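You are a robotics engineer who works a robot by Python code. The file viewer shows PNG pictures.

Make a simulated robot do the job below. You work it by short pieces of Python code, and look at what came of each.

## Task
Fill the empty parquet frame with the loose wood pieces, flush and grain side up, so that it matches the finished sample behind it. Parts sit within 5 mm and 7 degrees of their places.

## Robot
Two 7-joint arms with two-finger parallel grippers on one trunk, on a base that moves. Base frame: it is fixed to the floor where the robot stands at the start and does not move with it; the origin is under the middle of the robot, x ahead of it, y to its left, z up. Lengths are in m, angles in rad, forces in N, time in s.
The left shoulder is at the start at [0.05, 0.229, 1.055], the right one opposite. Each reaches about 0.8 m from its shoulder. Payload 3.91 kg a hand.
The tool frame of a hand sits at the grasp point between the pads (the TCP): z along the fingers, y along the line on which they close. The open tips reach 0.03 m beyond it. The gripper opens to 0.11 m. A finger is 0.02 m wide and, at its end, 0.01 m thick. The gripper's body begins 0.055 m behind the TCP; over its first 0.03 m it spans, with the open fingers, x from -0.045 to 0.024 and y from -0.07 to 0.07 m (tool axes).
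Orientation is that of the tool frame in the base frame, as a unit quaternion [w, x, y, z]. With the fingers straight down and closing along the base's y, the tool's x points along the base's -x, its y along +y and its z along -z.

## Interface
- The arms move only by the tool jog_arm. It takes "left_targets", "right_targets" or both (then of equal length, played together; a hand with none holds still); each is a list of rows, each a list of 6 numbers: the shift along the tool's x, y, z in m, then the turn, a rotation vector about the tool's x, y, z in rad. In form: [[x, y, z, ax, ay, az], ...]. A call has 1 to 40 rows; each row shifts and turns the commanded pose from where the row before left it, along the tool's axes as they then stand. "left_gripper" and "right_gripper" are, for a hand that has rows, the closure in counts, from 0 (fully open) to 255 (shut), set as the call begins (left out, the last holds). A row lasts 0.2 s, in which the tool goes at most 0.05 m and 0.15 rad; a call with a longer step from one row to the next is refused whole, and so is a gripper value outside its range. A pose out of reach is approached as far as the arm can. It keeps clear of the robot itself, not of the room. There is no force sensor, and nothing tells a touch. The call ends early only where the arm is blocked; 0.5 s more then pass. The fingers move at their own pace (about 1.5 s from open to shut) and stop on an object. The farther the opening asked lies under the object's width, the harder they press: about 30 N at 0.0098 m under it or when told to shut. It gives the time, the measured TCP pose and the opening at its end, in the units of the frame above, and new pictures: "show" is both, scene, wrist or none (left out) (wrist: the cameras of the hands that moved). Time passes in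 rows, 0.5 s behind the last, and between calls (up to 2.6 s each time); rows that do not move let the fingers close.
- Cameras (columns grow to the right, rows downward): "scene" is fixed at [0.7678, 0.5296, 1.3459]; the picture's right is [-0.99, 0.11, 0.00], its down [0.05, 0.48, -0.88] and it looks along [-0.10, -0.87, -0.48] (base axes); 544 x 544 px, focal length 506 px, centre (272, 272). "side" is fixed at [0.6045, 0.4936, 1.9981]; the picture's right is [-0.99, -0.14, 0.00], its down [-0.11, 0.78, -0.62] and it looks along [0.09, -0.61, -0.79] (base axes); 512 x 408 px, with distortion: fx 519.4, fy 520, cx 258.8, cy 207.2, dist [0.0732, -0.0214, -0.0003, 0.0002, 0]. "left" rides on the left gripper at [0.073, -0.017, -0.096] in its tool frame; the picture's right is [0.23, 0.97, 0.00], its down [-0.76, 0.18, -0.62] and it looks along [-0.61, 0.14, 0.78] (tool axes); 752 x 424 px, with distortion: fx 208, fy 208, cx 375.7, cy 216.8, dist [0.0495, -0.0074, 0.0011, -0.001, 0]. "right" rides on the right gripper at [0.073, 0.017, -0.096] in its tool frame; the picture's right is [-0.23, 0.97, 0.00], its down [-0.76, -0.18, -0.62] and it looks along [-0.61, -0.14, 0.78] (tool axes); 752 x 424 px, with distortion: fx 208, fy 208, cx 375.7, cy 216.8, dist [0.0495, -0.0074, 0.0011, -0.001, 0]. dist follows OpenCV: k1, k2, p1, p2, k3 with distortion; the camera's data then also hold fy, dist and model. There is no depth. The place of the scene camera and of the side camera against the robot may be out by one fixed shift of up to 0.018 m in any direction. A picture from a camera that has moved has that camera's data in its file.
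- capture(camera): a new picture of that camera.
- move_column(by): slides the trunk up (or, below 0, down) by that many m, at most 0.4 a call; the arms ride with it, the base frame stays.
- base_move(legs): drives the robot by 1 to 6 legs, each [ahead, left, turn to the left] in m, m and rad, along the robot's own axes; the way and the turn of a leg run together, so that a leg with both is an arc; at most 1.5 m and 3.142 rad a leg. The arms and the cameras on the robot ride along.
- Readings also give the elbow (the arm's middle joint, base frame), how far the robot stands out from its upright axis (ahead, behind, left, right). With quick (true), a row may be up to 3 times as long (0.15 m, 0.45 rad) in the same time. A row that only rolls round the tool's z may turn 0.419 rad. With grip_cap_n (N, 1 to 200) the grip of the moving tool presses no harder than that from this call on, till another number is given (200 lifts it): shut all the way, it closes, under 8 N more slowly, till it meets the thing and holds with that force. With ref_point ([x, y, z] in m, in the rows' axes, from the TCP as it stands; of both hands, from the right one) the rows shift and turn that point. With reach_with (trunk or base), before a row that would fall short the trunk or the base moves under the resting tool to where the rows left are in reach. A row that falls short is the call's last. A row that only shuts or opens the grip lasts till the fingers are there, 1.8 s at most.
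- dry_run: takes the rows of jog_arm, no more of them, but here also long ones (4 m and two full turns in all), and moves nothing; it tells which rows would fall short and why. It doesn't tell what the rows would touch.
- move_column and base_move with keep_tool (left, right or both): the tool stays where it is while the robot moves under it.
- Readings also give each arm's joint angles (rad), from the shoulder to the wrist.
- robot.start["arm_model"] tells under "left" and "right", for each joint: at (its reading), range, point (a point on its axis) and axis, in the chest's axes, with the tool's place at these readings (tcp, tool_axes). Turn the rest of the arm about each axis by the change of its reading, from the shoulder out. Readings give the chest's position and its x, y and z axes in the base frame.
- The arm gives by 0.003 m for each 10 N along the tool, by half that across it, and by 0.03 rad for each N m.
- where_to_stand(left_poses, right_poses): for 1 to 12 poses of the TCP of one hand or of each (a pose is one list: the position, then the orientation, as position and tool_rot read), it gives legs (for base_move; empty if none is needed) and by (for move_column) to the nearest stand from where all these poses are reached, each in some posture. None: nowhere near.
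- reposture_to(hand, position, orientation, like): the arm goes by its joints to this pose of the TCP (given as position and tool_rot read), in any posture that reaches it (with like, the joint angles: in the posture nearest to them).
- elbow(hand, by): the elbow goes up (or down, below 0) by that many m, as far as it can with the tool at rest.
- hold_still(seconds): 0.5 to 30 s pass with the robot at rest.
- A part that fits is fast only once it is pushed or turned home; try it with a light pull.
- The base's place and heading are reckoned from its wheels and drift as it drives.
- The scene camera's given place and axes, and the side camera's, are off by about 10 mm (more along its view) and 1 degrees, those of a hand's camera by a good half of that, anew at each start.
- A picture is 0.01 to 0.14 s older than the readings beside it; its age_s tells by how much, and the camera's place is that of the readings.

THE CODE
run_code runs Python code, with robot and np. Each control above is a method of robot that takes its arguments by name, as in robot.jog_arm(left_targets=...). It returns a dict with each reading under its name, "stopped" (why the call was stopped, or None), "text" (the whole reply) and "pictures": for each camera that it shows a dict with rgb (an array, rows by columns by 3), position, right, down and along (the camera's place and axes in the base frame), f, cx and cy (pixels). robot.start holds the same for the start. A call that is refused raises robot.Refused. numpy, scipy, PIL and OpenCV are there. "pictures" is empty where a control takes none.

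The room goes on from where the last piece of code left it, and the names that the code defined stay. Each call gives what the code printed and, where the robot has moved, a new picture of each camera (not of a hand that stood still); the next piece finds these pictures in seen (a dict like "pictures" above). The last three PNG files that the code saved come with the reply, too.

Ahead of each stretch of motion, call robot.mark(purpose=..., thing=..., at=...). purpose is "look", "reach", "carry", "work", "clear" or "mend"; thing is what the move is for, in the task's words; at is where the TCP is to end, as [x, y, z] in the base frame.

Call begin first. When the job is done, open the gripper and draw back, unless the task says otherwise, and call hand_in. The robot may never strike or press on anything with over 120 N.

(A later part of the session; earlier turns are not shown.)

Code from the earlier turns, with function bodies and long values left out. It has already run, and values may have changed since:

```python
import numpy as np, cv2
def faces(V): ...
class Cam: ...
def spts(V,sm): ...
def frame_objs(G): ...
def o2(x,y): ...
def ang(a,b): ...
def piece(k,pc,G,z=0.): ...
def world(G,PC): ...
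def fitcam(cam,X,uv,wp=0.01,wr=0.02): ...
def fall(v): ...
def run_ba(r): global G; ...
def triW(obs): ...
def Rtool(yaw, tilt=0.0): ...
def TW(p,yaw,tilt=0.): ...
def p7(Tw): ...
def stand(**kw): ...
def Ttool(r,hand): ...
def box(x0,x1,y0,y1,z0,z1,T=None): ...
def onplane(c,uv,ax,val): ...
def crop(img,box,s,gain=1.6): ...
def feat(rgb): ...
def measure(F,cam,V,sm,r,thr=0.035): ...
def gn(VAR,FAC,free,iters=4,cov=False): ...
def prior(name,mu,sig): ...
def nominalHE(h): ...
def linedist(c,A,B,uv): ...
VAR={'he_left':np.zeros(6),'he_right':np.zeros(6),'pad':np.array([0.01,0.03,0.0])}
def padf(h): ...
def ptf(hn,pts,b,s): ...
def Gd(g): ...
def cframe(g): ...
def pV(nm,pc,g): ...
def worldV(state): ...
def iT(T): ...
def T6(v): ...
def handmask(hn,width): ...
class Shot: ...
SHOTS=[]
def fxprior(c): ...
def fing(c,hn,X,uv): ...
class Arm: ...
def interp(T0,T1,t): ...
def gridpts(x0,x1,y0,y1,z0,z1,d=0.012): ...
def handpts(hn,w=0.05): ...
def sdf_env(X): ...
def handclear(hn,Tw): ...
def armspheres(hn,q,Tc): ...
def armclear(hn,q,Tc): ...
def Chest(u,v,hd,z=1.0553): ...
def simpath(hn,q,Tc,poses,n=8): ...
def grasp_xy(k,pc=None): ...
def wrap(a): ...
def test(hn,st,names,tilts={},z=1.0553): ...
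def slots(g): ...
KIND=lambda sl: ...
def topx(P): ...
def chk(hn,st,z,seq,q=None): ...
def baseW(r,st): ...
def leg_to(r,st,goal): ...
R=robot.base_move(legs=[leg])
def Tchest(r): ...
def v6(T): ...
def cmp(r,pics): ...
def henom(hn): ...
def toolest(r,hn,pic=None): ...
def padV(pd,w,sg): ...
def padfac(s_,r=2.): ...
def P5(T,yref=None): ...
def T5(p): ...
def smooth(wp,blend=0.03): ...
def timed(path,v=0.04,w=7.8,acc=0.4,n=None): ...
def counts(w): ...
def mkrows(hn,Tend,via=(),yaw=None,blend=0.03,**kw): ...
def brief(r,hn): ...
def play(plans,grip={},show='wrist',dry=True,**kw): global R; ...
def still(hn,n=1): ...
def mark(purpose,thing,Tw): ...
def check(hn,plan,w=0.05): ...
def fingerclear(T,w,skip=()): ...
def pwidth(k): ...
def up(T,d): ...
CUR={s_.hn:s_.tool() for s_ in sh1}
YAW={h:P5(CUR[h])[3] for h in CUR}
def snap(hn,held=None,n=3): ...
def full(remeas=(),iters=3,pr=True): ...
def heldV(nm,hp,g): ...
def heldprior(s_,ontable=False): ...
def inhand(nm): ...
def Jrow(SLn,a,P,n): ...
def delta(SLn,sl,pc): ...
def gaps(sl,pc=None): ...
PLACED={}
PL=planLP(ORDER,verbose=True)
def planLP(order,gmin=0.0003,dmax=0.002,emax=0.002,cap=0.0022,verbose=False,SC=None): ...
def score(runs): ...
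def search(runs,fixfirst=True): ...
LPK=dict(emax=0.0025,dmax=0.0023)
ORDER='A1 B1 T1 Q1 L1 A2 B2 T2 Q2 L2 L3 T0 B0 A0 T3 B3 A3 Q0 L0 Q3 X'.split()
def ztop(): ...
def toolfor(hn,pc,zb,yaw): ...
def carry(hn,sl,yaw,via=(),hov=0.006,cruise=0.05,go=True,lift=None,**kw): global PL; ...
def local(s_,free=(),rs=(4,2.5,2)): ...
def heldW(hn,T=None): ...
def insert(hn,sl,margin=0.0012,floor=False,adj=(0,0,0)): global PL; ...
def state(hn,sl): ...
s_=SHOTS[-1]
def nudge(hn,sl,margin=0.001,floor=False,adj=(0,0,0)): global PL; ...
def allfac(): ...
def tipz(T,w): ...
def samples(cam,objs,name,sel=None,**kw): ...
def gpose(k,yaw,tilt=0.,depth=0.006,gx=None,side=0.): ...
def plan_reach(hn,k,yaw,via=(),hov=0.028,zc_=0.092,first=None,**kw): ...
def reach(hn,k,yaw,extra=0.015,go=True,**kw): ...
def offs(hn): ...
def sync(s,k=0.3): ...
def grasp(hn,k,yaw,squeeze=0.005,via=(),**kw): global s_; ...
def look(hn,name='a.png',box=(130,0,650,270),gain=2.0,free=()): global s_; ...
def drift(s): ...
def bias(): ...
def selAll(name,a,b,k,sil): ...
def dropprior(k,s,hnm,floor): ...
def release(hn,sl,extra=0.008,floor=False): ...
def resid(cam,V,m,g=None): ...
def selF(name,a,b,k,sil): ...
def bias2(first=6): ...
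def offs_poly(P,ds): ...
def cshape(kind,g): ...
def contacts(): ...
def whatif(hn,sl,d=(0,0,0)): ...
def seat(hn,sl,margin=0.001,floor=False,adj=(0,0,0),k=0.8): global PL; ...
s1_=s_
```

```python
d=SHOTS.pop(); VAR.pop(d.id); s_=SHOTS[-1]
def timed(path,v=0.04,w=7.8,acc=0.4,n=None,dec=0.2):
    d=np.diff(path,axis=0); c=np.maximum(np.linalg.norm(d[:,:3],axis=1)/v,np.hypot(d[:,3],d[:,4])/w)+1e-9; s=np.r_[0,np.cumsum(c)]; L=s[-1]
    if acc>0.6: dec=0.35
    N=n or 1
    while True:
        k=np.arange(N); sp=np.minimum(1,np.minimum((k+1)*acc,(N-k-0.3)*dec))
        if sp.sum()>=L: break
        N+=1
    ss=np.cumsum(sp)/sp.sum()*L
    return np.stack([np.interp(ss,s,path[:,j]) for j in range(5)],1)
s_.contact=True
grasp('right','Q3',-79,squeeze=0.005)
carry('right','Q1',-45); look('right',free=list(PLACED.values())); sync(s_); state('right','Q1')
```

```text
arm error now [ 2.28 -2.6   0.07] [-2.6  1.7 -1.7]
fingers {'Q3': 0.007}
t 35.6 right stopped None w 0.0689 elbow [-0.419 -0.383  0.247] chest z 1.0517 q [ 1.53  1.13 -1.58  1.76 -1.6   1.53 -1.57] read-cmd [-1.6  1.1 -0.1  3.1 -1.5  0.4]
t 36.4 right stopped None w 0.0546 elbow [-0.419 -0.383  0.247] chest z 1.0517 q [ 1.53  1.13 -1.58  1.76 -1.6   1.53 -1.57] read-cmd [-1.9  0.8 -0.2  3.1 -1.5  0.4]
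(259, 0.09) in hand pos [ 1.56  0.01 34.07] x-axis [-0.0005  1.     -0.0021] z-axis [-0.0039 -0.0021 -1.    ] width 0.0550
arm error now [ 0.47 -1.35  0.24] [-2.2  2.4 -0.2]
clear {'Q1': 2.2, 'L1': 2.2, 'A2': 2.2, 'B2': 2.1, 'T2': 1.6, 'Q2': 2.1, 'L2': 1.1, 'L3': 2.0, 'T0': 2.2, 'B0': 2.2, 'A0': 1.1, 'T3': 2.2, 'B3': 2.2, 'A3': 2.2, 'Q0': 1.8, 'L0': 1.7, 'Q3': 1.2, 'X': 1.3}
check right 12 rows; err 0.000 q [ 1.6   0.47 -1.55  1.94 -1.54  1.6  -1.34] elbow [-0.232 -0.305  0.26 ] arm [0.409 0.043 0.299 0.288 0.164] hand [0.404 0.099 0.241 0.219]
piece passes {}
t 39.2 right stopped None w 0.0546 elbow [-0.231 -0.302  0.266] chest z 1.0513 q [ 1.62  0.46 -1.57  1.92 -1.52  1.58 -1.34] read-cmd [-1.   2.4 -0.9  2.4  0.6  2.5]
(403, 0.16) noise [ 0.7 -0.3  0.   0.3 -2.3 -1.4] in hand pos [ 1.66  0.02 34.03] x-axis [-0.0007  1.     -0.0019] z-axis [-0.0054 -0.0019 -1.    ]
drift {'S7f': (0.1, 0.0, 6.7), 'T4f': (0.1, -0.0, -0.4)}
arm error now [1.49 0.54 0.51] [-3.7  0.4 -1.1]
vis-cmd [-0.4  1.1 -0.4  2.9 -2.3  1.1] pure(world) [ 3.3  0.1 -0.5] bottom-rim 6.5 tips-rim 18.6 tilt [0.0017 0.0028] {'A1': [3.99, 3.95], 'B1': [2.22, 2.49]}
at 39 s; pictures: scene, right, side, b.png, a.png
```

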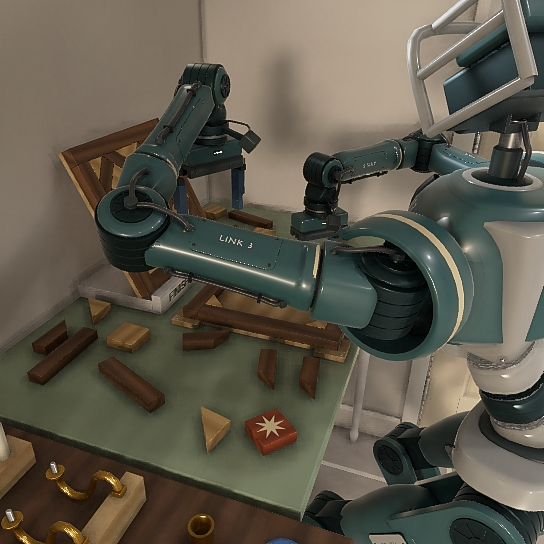

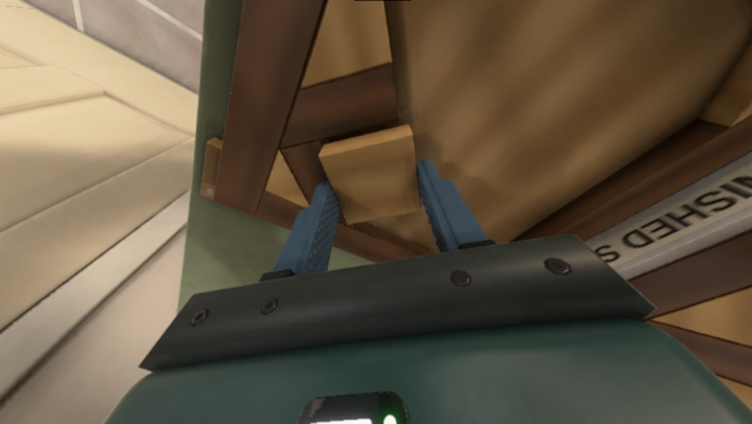

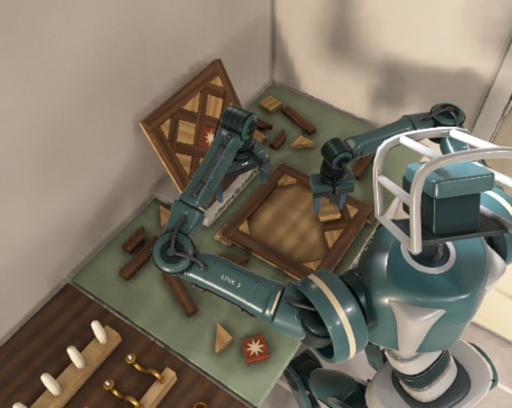

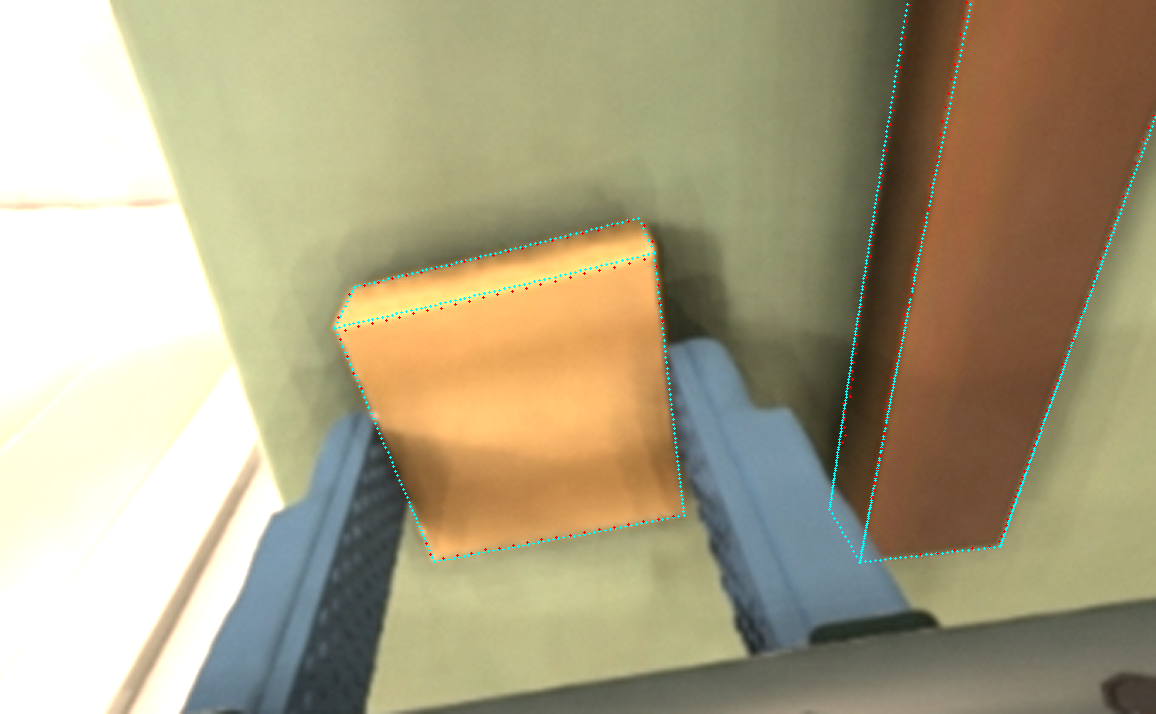

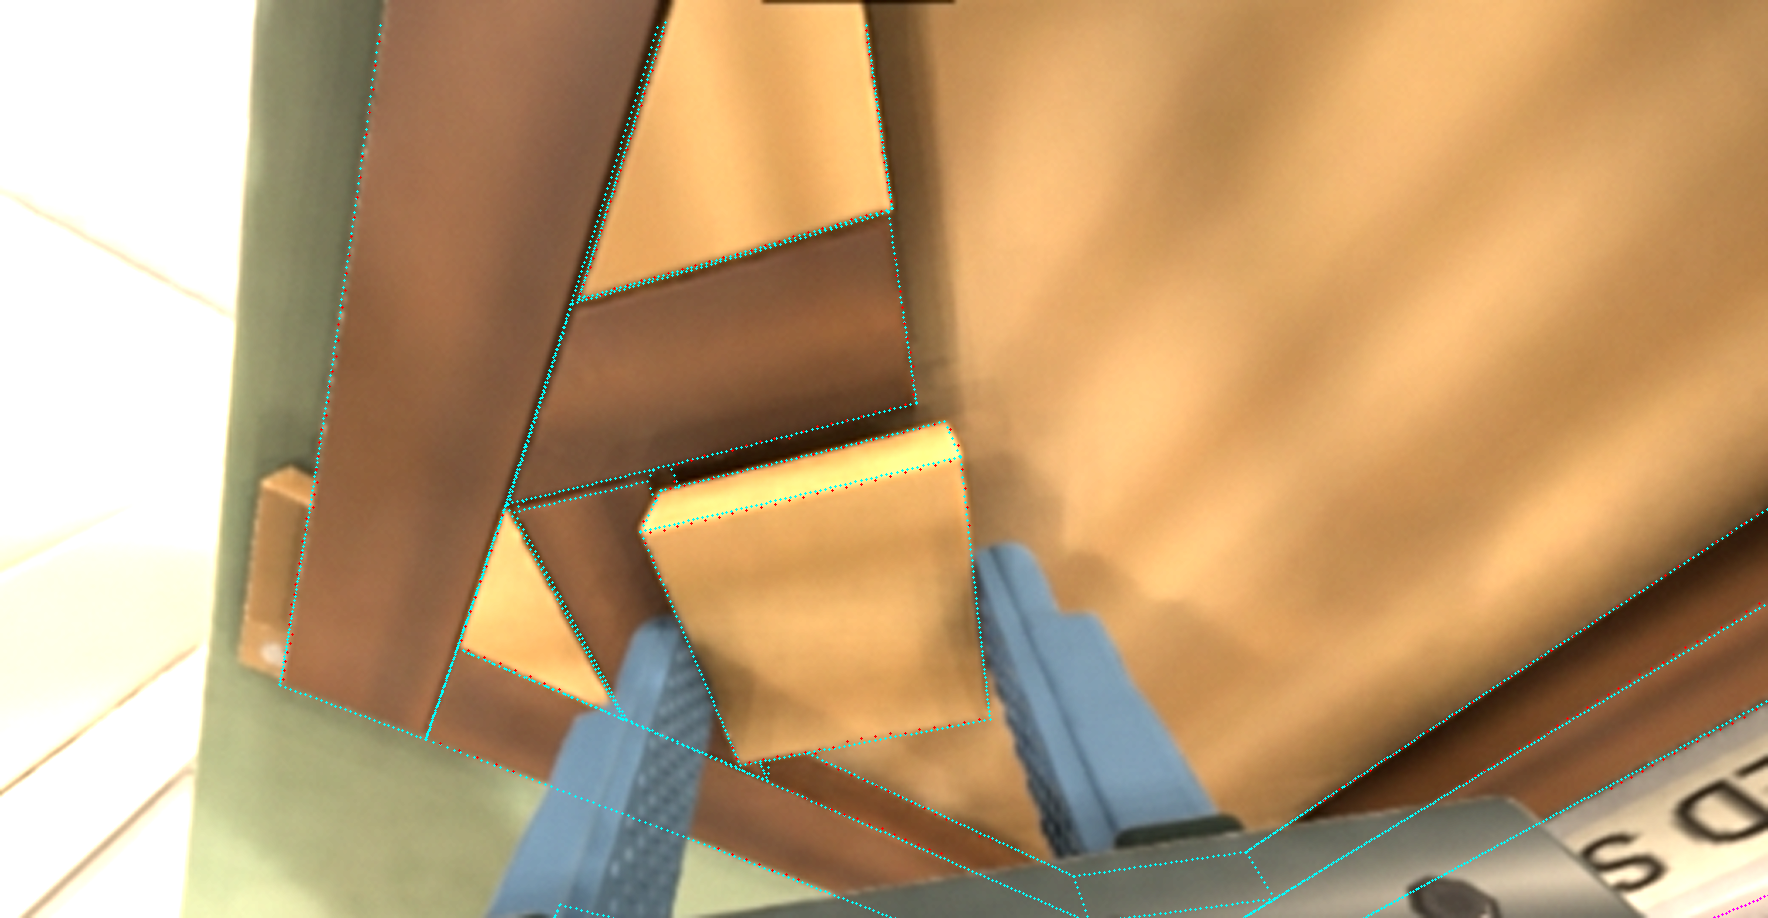

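```python
insert('right','Q1',margin=0.0015); look('right',free=list(PLACED.values())); state('right','Q1'); whatif('right','Q1'); sync(s_)
```

```text
clear {'Q1': 2.2, 'L1': 2.2, 'A2': 2.2, 'B2': 2.1, 'T2': 1.6, 'Q2': 2.1, 'L2': 1.1, 'L3': 2.0, 'T0': 2.2, 'B0': 2.2, 'A0': 1.1, 'T3': 2.2, 'B3': 2.2, 'A3': 2.2, 'Q0': 1.8, 'L0': 1.7, 'Q3': 1.2, 'X': 1.3}
now {'A1': [3.02, 2.93], 'B1': [1.77, 1.98]} 
entry {'A1': [2.32, 2.2], 'B1': [2.2, 2.39]} 
final {'A1': [0.42, 0.3], 'B1': [1.17, 1.36]} drop 0.0088
t 40.3 right stopped None w 0.0546 elbow [-0.234 -0.308  0.259] chest z 1.0513 q [ 1.6   0.47 -1.6   1.94 -1.56  1.55 -1.34] read-cmd [-0.3  0.2 -0.3  2.4  1.9  1.7]
(355, 0.1) noise [ 0.5 -0.3  0.3 -1.5 -3.5 -0.9] in hand pos [ 1.7   0.03 34.  ] x-axis [-0.0007  1.     -0.0017] z-axis [-0.0057 -0.0017 -1.    ]
drift {'S7f': (0.6, -0.5, -3.5), 'T4f': (0.0, -0.0, -0.4)}
vis-cmd [-0.2 -0.3 -0.1  1.3 -1.6  1.5] pure(world) [ 2.2 -0.7 -0.8] bottom-rim -10.6 tips-rim 1.5 tilt [0.0002 0.0021] {'A1': [0.05, 0.01], 'B1': [1.25, 1.53]}
offset [-0.1 -0.7 -1.5] clear {'L1': 2.2, 'A2': 2.2, 'B2': 2.1, 'T2': 1.6, 'Q2': 2.1, 'L2': 1.1, 'L3': 2.0, 'T0': 2.2, 'B0': 2.2, 'A0': 1.1, 'T3': 2.2, 'B3': 2.2, 'A3': 2.2, 'Q0': 1.8, 'L0': 1.7, 'Q3': 1.2, 'X': 1.4}
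arm error now [ 0.36 -0.25  0.19] [-2.1 -0.2 -1.4]
at 40 s; pictures: scene, right, side, a.png
```

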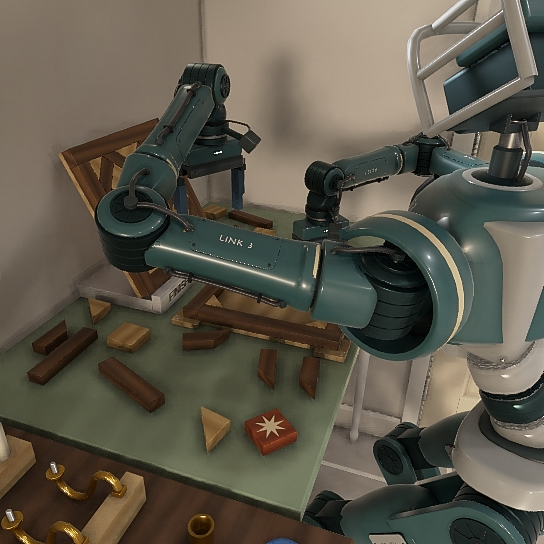

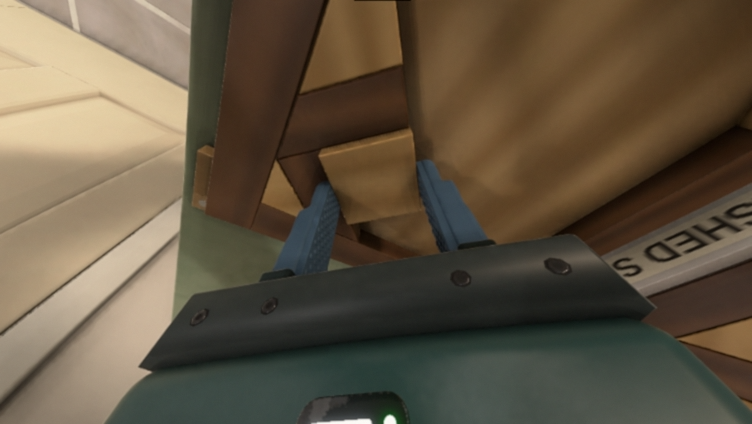

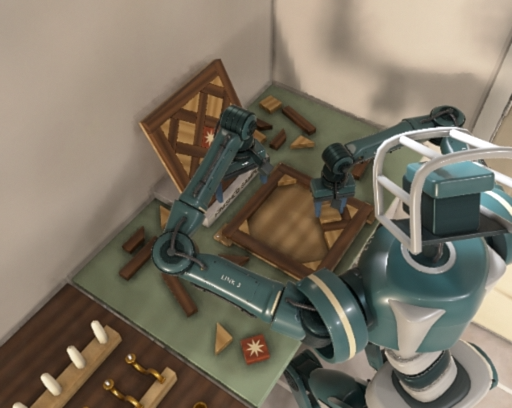

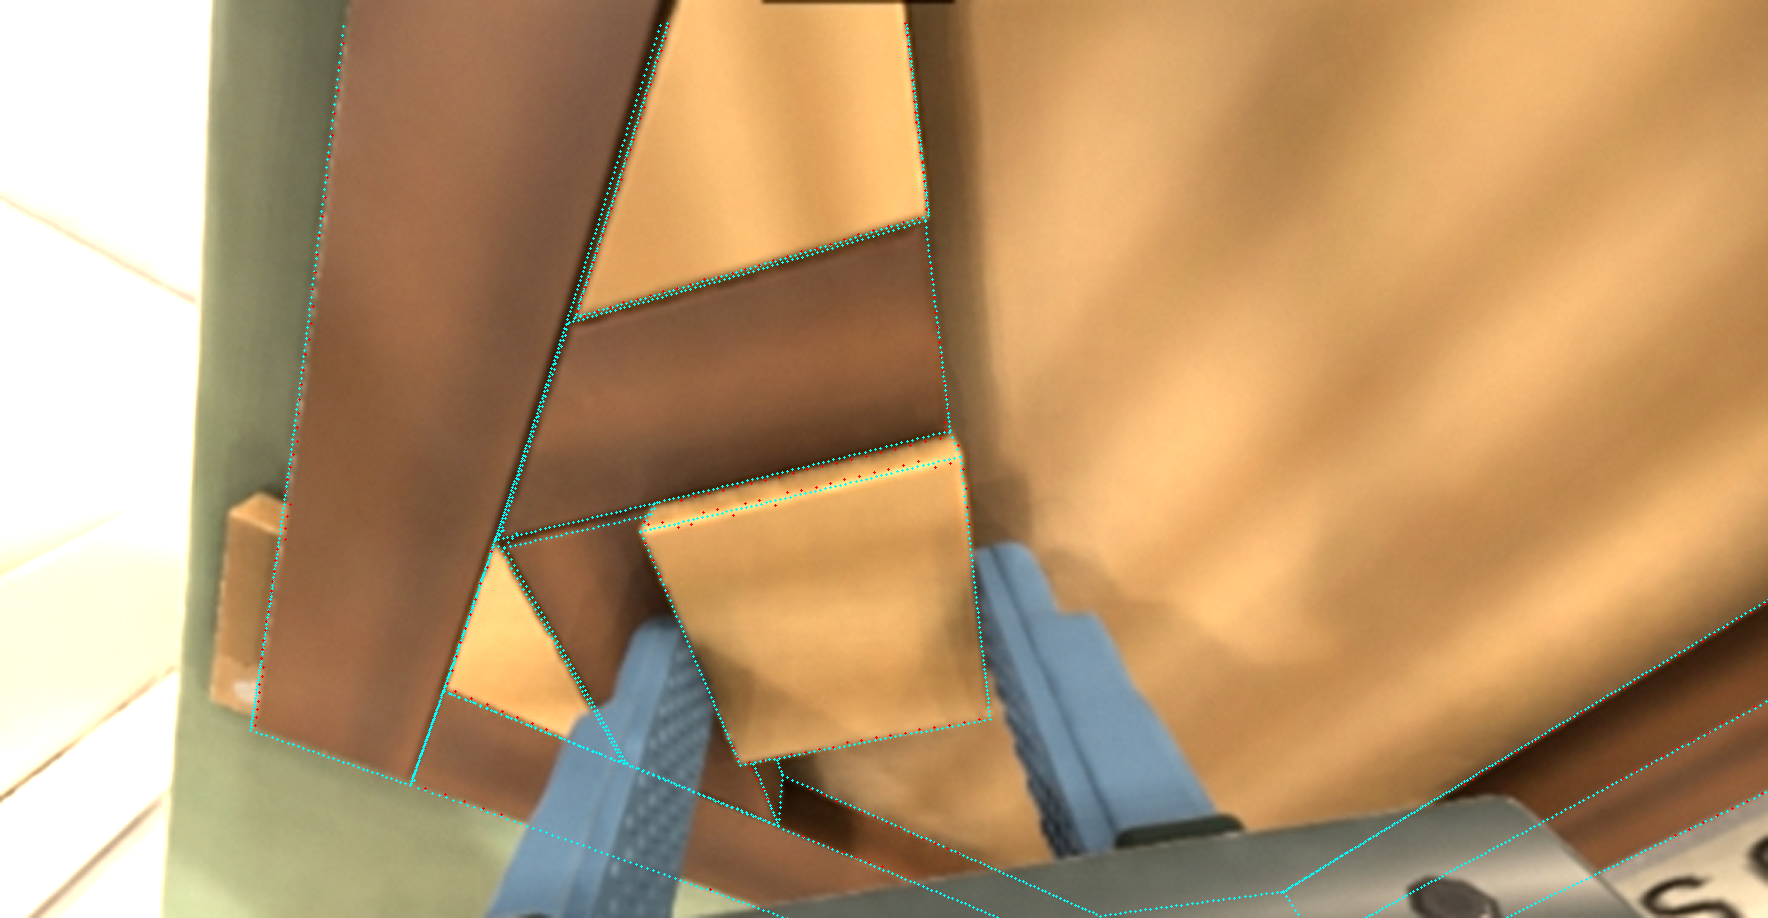

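```python
release('right','Q1',0.008)
reach('right','L4',-84,extra=0.016); look('right',free=['L4'])
```

```text
t 40.9 right stopped None w 0.0635 elbow [-0.234 -0.308  0.259] chest z 1.0513 q [ 1.6   0.47 -1.6   1.94 -1.56  1.55 -1.34] read-cmd [-0.2  0.6 -0.4  2.4  1.9  1.7]
(347, 0.08) noise [ 0.5 -0.3  0.3 -1.7 -3.1 -1.3] 
drift {'T4f': (0.0, -0.0, -0.7), 'Q3f': (0.0, 0.0, 0.2)}
moved [0.2 0.2 0.3] {'A1': [0.37, 0.32], 'B1': [1.24, 1.49]}
arm error now [ 0.31 -0.21  0.21] [-1.6  0.  -1. ]
check right 10 rows; err 0.000 q [ 1.61  0.87 -1.59  1.57 -1.55  1.58 -1.43] elbow [-0.339 -0.367  0.259] arm [0.395 0.058 0.301 0.289 0.17 ] hand [0.389 0.135 0.239 0.217]
fingers {'L4': 0.008}
t 43.3 right stopped None w 0.0445 elbow [-0.338 -0.363  0.258] chest z 1.056 q [ 1.59  0.87 -1.57  1.56 -1.56  1.58 -1.44] read-cmd [-1.4  0.2 -0.9 -1.7  5.1  0.6]
(352, 0.11) noise [ 0.3 -0.2  0.3 -0.6  0.1  0.4]
at 43 s; pictures: scene, right, side, b.png, a.png
```

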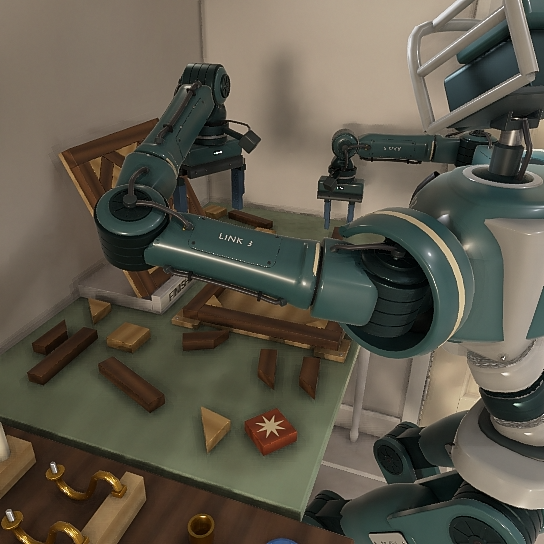

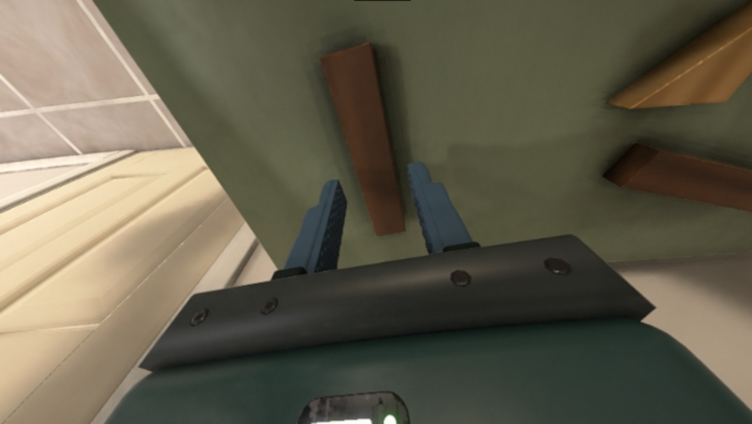

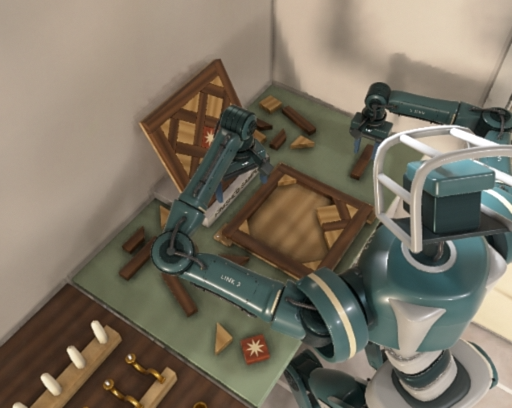

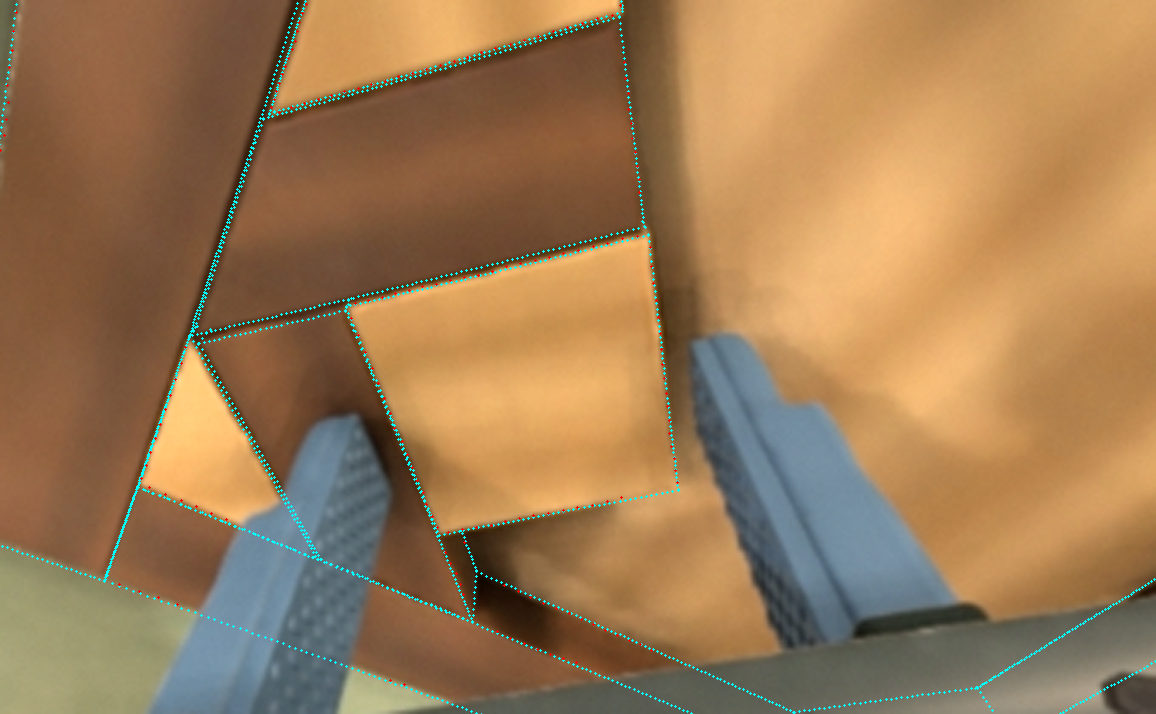

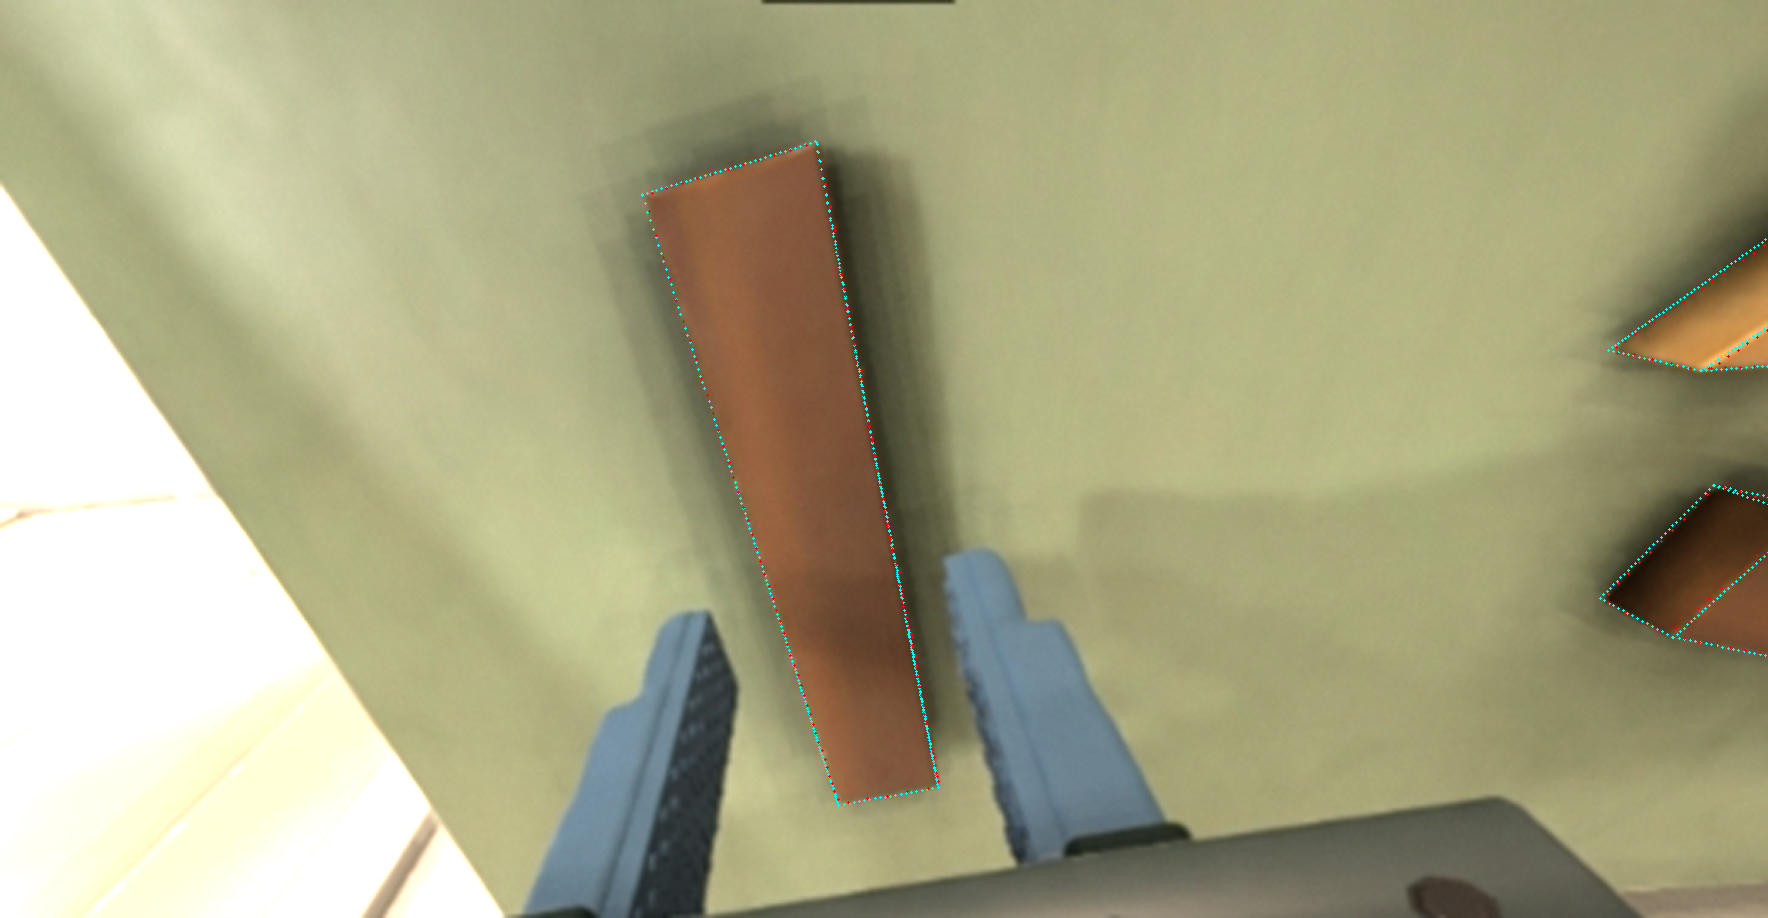

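```python
_samples2=samples
def samples(cam,objs,name,sel=None,**kw):
    sm=_samples2(cam,objs,name,sel,**kw)
    if sel is None or len(sm)==0: return sm
    X=spts(objs[name],sm)[0]; keep=np.ones(len(sm),bool)
    for o,V in objs.items():
        if o==name: continue
        if (o.endswith('h') and (name[0]=='F' or name.endswith('f'))) or (name.endswith('h') and name[0] not in 'QT' and (o[0]=='F' or o.endswith('f'))):
            N,D=faces(V); keep&=(X@N.T-D).max(1)>0.004
    return sm[keep]
full(SHOTS[-8:],pr=False)
grasp('right','L4',-84,squeeze=0.006,depth=0.0065)
carry('right','L1',-45); look('right',free=list(PLACED.values())); sync(s_); state('right','L1')
```

```text
arm error now [ 0.52 -1.08  0.47] [ 4.9 -1.7 -0.7]
fingers {'L4': 0.0078}
t 44.2 right stopped None w 0.0445 elbow [-0.339 -0.367  0.246] chest z 1.056 q [ 1.53  0.86 -1.59  1.56 -1.59  1.52 -1.43] read-cmd [-0.3  0.   0.6 -1.   5.4  1.4]
t 45.0 right stopped None w 0.0284 elbow [-0.339 -0.367  0.246] chest z 1.056 q [ 1.53  0.86 -1.59  1.56 -1.59  1.52 -1.44] read-cmd [-0.3  0.   0.6 -0.3  4.4  0.6]
(235, 0.11) in hand pos [ 0.64 -0.03 33.15] x-axis [-1.      0.0003 -0.0031] z-axis [ 0.0031 -0.0001 -1.    ] width 0.0288
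arm error now [ 0.32 -0.8  -0.03] [ 3.6 -0.4 -0.8]
clear {'L1': 2.2, 'A2': 2.2, 'B2': 1.8, 'T2': 1.3, 'Q2': 2.2, 'L2': 1.1, 'L3': 1.6, 'T0': 2.2, 'B0': 2.2, 'A0': 1.1, 'T3': 2.2, 'B3': 2.2, 'A3': 2.2, 'Q0': 1.7, 'L0': 1.5, 'Q3': 1.2, 'X': 1.2}
check right 13 rows; err 0.000 q [ 1.6   0.3  -1.56  1.91 -1.54  1.58 -1.19] elbow [-0.196 -0.268  0.264] arm [0.395 0.058 0.299 0.288 0.163] hand [0.389 0.135 0.238 0.216]
piece passes {}
t 47.9 right stopped None w 0.0284 elbow [-0.199 -0.267  0.26 ] chest z 1.0507 q [ 1.6   0.3  -1.55  1.91 -1.53  1.58 -1.2 ] read-cmd [-0.   0.3  2.1 -1.9  2.8 -2.2]
(427, 0.15) noise [-0.4  0.  -0.8  0.9  0.9  0.6] in hand pos [ 0.66 -0.02 33.21] x-axis [-1.      0.0003 -0.0037] z-axis [ 0.0037  0.0004 -1.    ]
drift {'T4f': (-0.1, -0.0, 1.8)}
arm error now [ 0.17 -0.48 -0.7 ] [2.9 1.4 1.7]
vis-cmd [-0.4 -0.2  0.5 -1.1  3.  -1.7] pure(world) [ 2.2 -1.5 -1.4] bottom-rim 5.2 tips-rim 16.7 tilt [ 0.0014 -0.002 ] {'B1': [2.61, 2.68], 'Q1': [2.09, 2.31], 'T1': [2.21, 2.13], 'F2': [2.22]}
at 48 s; pictures: scene, right, side, b.png, a.png
```

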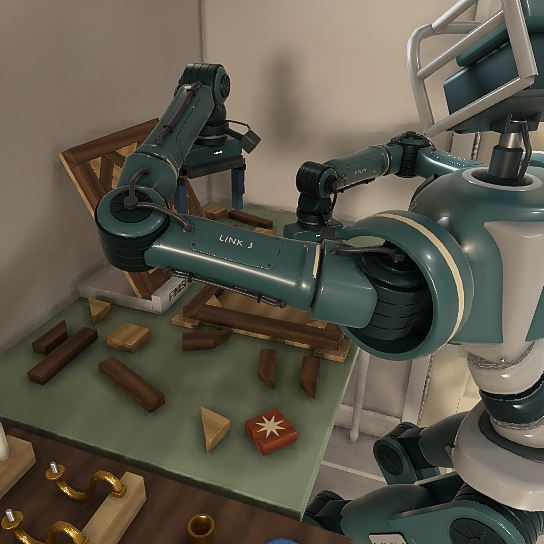

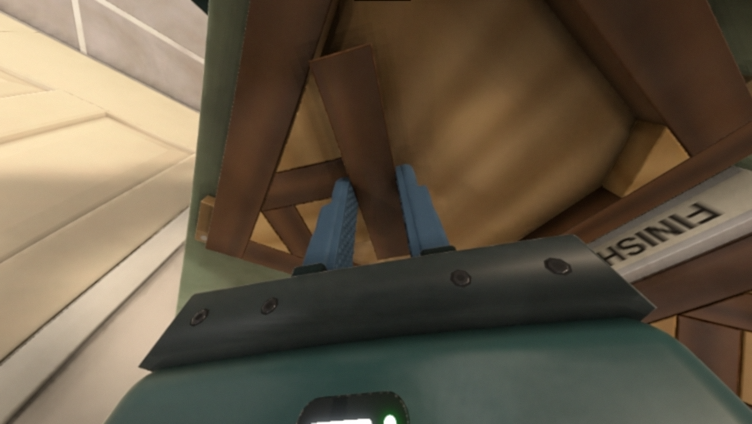

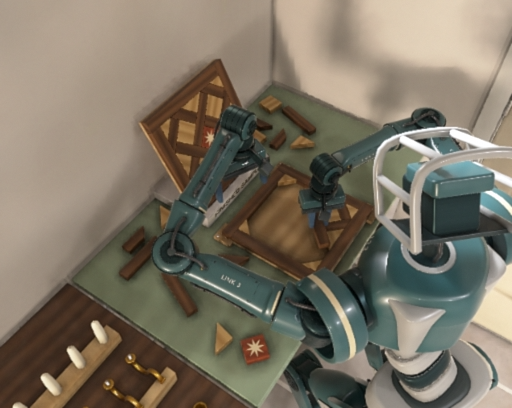

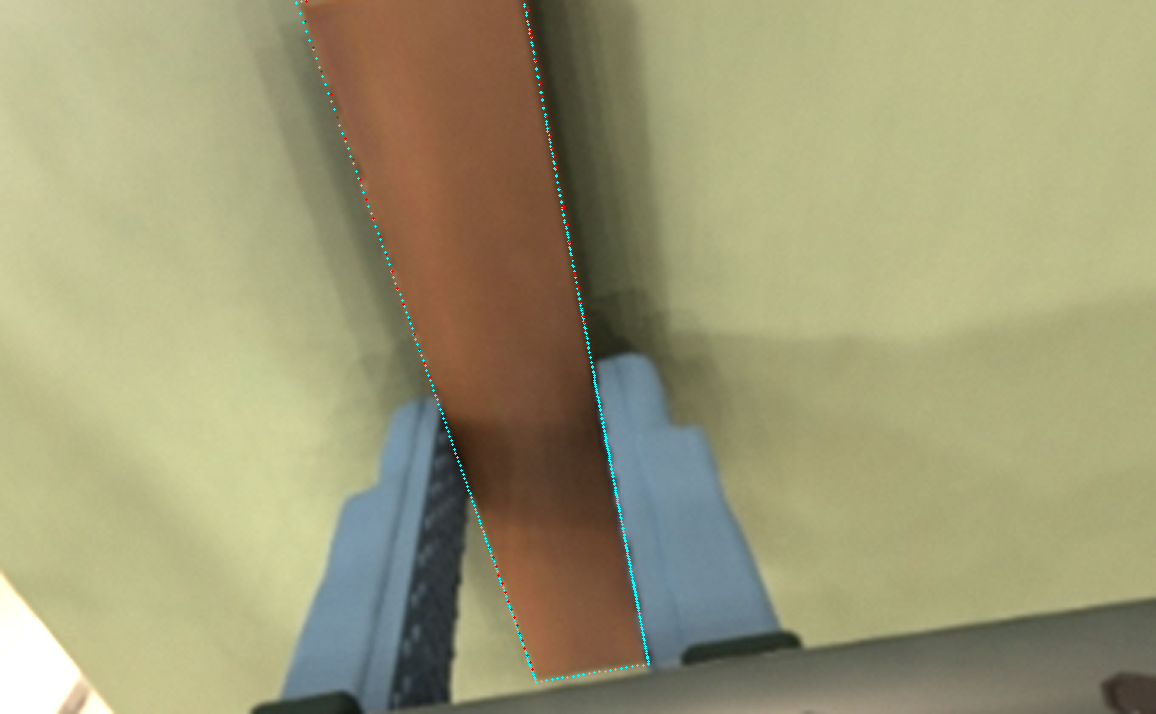

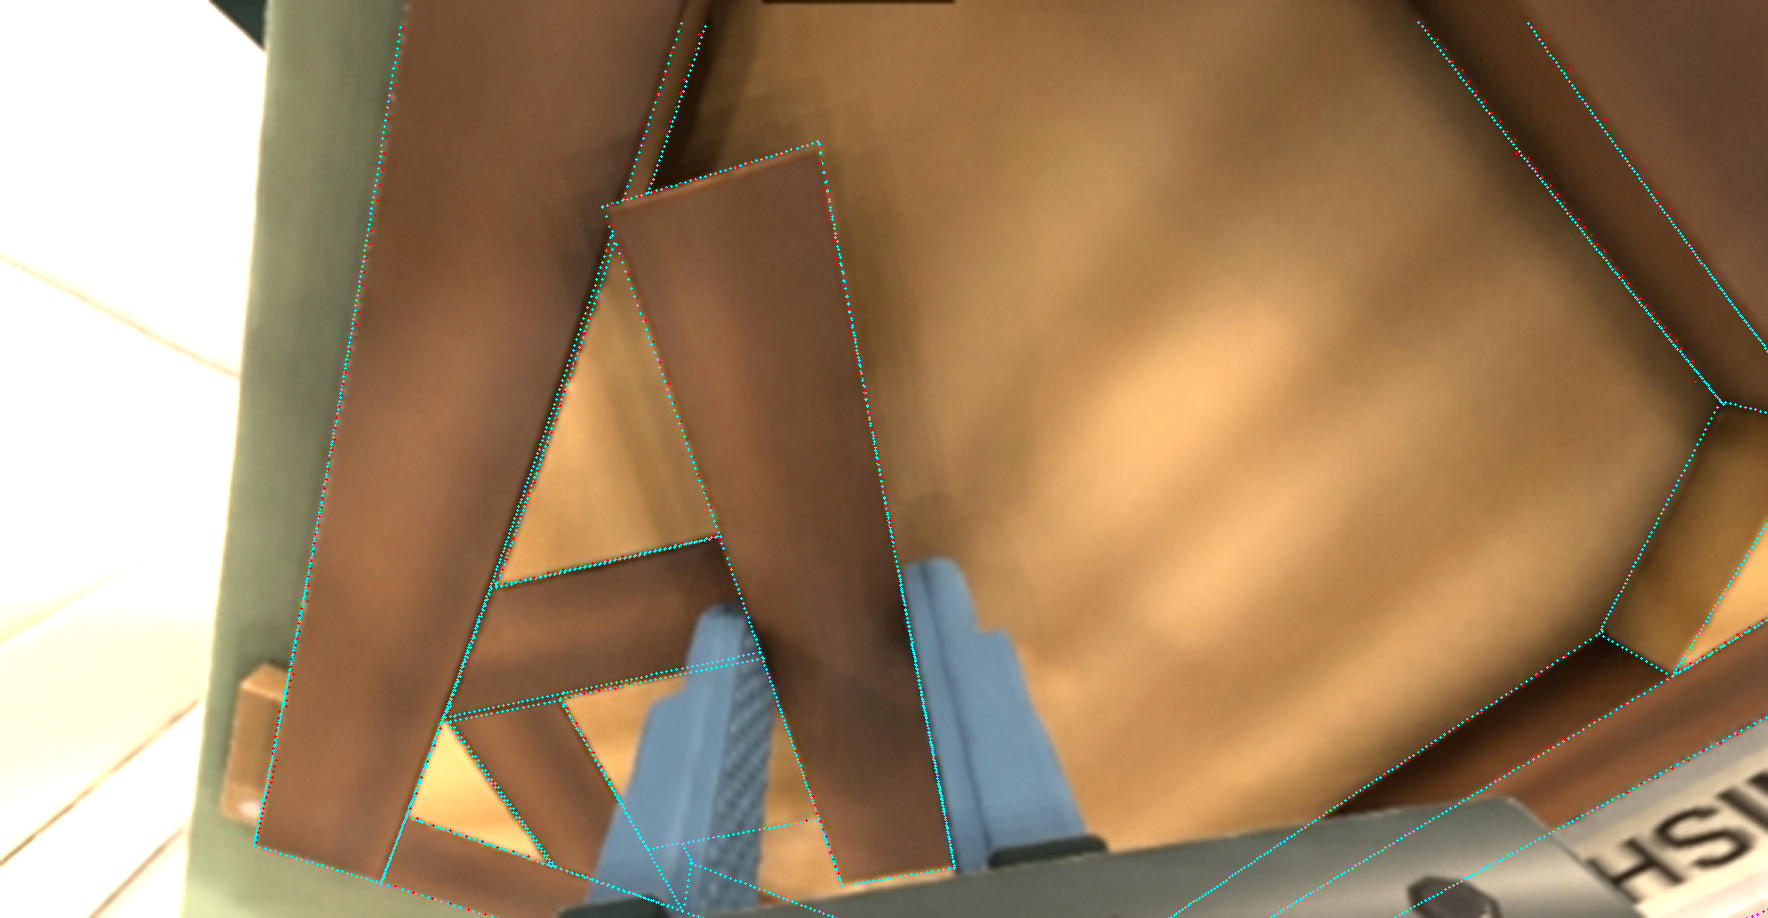

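```python
insert('right','L1',margin=0.0015); look('right',free=list(PLACED.values())); state('right','L1'); whatif('right','L1'); sync(s_)
```

```text
clear {'L1': 2.2, 'A2': 2.2, 'B2': 1.8, 'T2': 1.3, 'Q2': 2.2, 'L2': 1.1, 'L3': 1.6, 'T0': 2.2, 'B0': 2.2, 'A0': 1.1, 'T3': 2.2, 'B3': 2.2, 'A3': 2.2, 'Q0': 1.7, 'L0': 1.5, 'Q3': 1.2, 'X': 1.2}
now {'B1': [2.74, 2.86], 'Q1': [2.22, 2.34], 'T1': [2.48, 2.31], 'F2': [2.17]} 
entry {'B1': [2.71, 2.84], 'Q1': [2.2, 2.32], 'T1': [2.46, 2.29], 'F2': [2.2]} 
final {'B1': [0.81, 0.94], 'Q1': [0.3, 0.42], 'T1': [0.56, 0.39], 'F2': [0.63]} drop 0.0097
t 49.1 right stopped None w 0.0284 elbow [-0.195 -0.272  0.256] chest z 1.0507 q [ 1.58  0.31 -1.58  1.92 -1.56  1.56 -1.2 ] read-cmd [-0.6  0.7 -0.6 -2.7  2.4 -1.2]
(431, 0.16) noise [-0.3 -0.9 -0.2 -0.4 -0.4  0.9] in hand pos [ 0.67  0.03 33.15] x-axis [-1.     -0.0001 -0.0032] z-axis [ 0.0032 -0.0002 -1.    ]
drift {'T4f': (-0.0, -0.0, 0.5), 'Q3f': (0.1, -0.2, -2.0)}
vis-cmd [-1.  -0.2 -1.1 -3.5  1.   0.1] pure(world) [ 2.7 -1.9  0.2] bottom-rim -8.8 tips-rim 2.5 tilt [-0.0018 -0.004 ] {'B1': [0.79, 0.93], 'Q1': [0.28, 0.39], 'T1': [0.59, 0.38], 'F2': [1.34]}
offset [ 0.5 -1.9 -0.4] clear {'A2': 2.2, 'B2': 1.9, 'T2': 1.7, 'Q2': 2.2, 'L2': 0.6, 'L3': 1.6, 'T0': 2.2, 'B0': 2.2, 'A0': 1.6, 'T3': 2.2, 'B3': 2.2, 'A3': 2.2, 'Q0': 1.8, 'L0': 1.5, 'Q3': 1.2, 'X': 1.2}
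arm error now [ 0.66 -0.87  0.84] [ 2.9 -1.6  0. ]
at 49 s; pictures: scene, right, side, a.png
```

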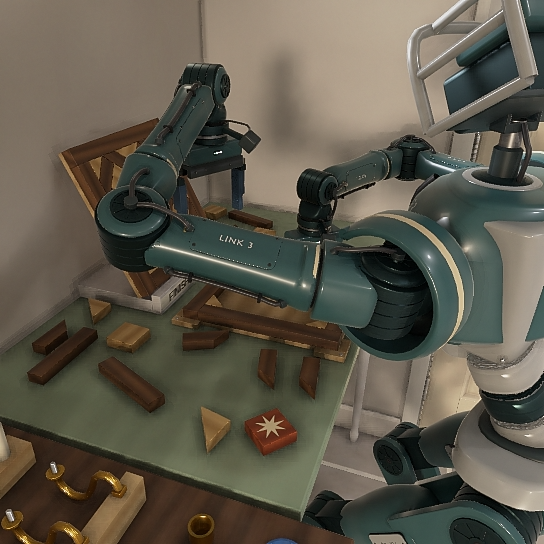

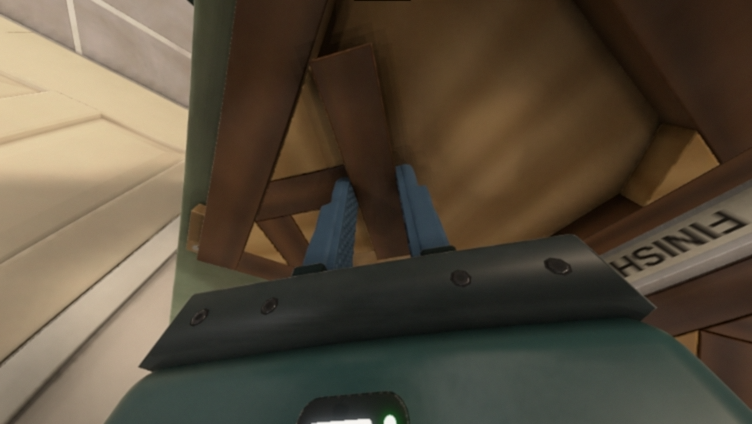

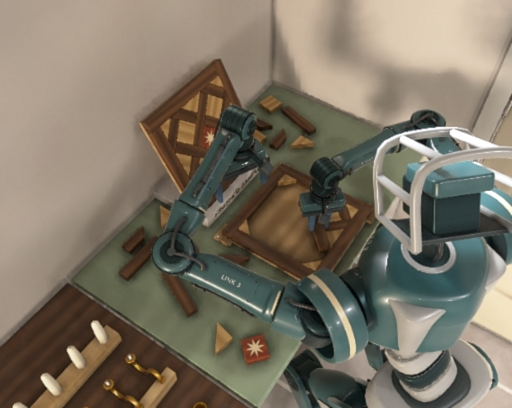

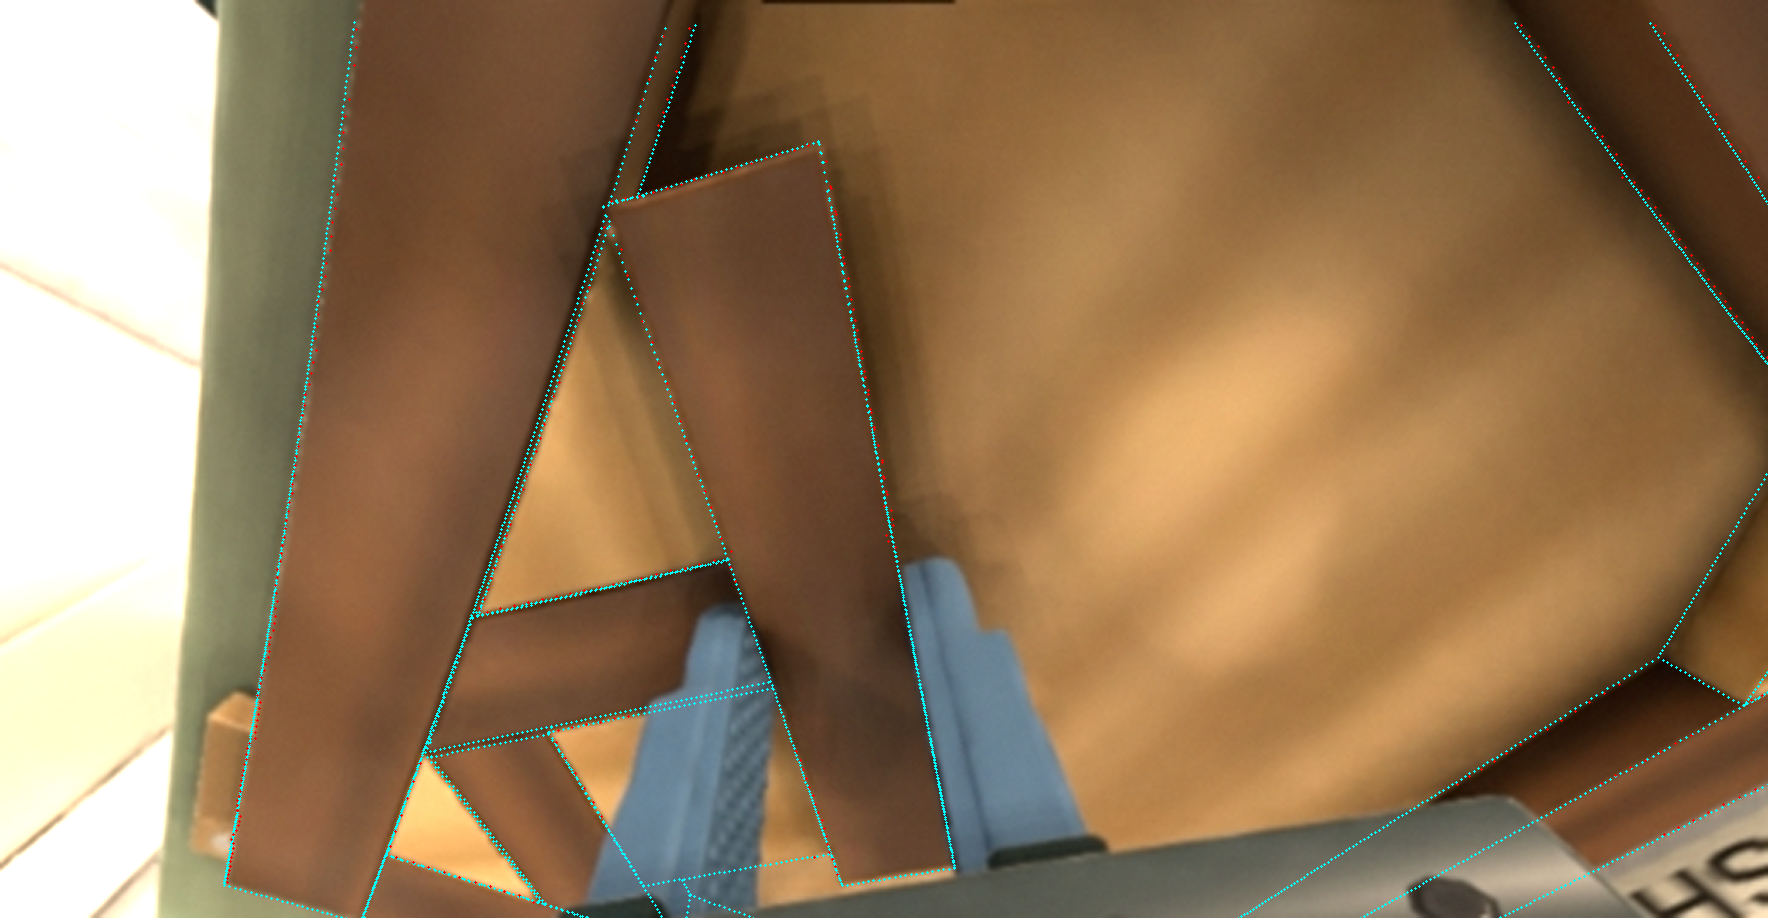

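```python
def seat(hn,sl,dz=0.,adj=(0,0,0),k=0.8):
    global PL
    T=s_.tool(); PL=planLP(ORDER,**LPK); pc=PL[sl][0]+np.array(adj); now=heldW(hn,T)[0]; d=delta({sl:now},sl,pc)
    dt=T[:3,:3].T@np.r_[k*d[:2],-dz]; row=np.r_[dt,T[:3,:3].T@[0,0,0.6*d[2]]]; print('seat',(row*1e3).round(1),gaps(sl,pc))
    play({hn:([[float(x) for x in row]],[CUR[hn]@T6(row)],YAW[hn])},show=None,dry=False)
    look(hn,free=list(PLACED.values())); state(hn,sl); whatif(hn,sl)
seat('right','L1',dz=0.0004,k=0.9)
```

```text
clear {'L1': 2.2, 'A2': 2.2, 'B2': 1.8, 'T2': 1.3, 'Q2': 2.2, 'L2': 1.0, 'L3': 1.6, 'T0': 2.2, 'B0': 2.2, 'A0': 1.1, 'T3': 2.2, 'B3': 2.2, 'A3': 2.2, 'Q0': 1.7, 'L0': 1.5, 'Q3': 1.2, 'X': 1.2}
seat [ 0.9  0.   0.4  0.   0.  -0.3] {'B1': [0.82, 0.94], 'Q1': [0.3, 0.43], 'T1': [0.58, 0.39], 'F2': [0.64]}
t 49.4 right stopped None w 0.0284 elbow [-0.195 -0.272  0.256] chest z 1.0507 q [ 1.58  0.31 -1.58  1.92 -1.56  1.56 -1.19] read-cmd [ 0.4  0.7 -0.2 -2.7  1.7 -0.7]
(424, 0.15) noise [-0.4 -0.9 -0.2  0.4 -0.6  1. ] in hand pos [ 0.68  0.07 33.1 ] x-axis [-1.     -0.0002 -0.0026] z-axis [ 0.0026 -0.0009 -1.    ]
drift {'T4f': (-0.1, -0.1, -0.6)}
vis-cmd [-0.3 -0.3 -0.7 -2.4  0.6 -0.1] pure(world) [ 2.2 -1.7  0.4] bottom-rim -9.1 tips-rim 2.3 tilt [-0.0015 -0.004 ] {'B1': [0.73, 0.85], 'Q1': [0.22, 0.34], 'T1': [0.51, 0.31], 'F2': [0.32]}
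offset [-0.5 -1.  -0.2] clear {'A2': 2.2, 'B2': 2.0, 'T2': 1.6, 'Q2': 2.2, 'L2': 0.9, 'L3': 1.8, 'T0': 2.2, 'B0': 2.2, 'A0': 0.9, 'T3': 2.2, 'B3': 2.2, 'A3': 2.2, 'Q0': 1.7, 'L0': 1.5, 'Q3': 1.2, 'X': 1.3}
at 49 s; pictures: scene, side, a.png
```

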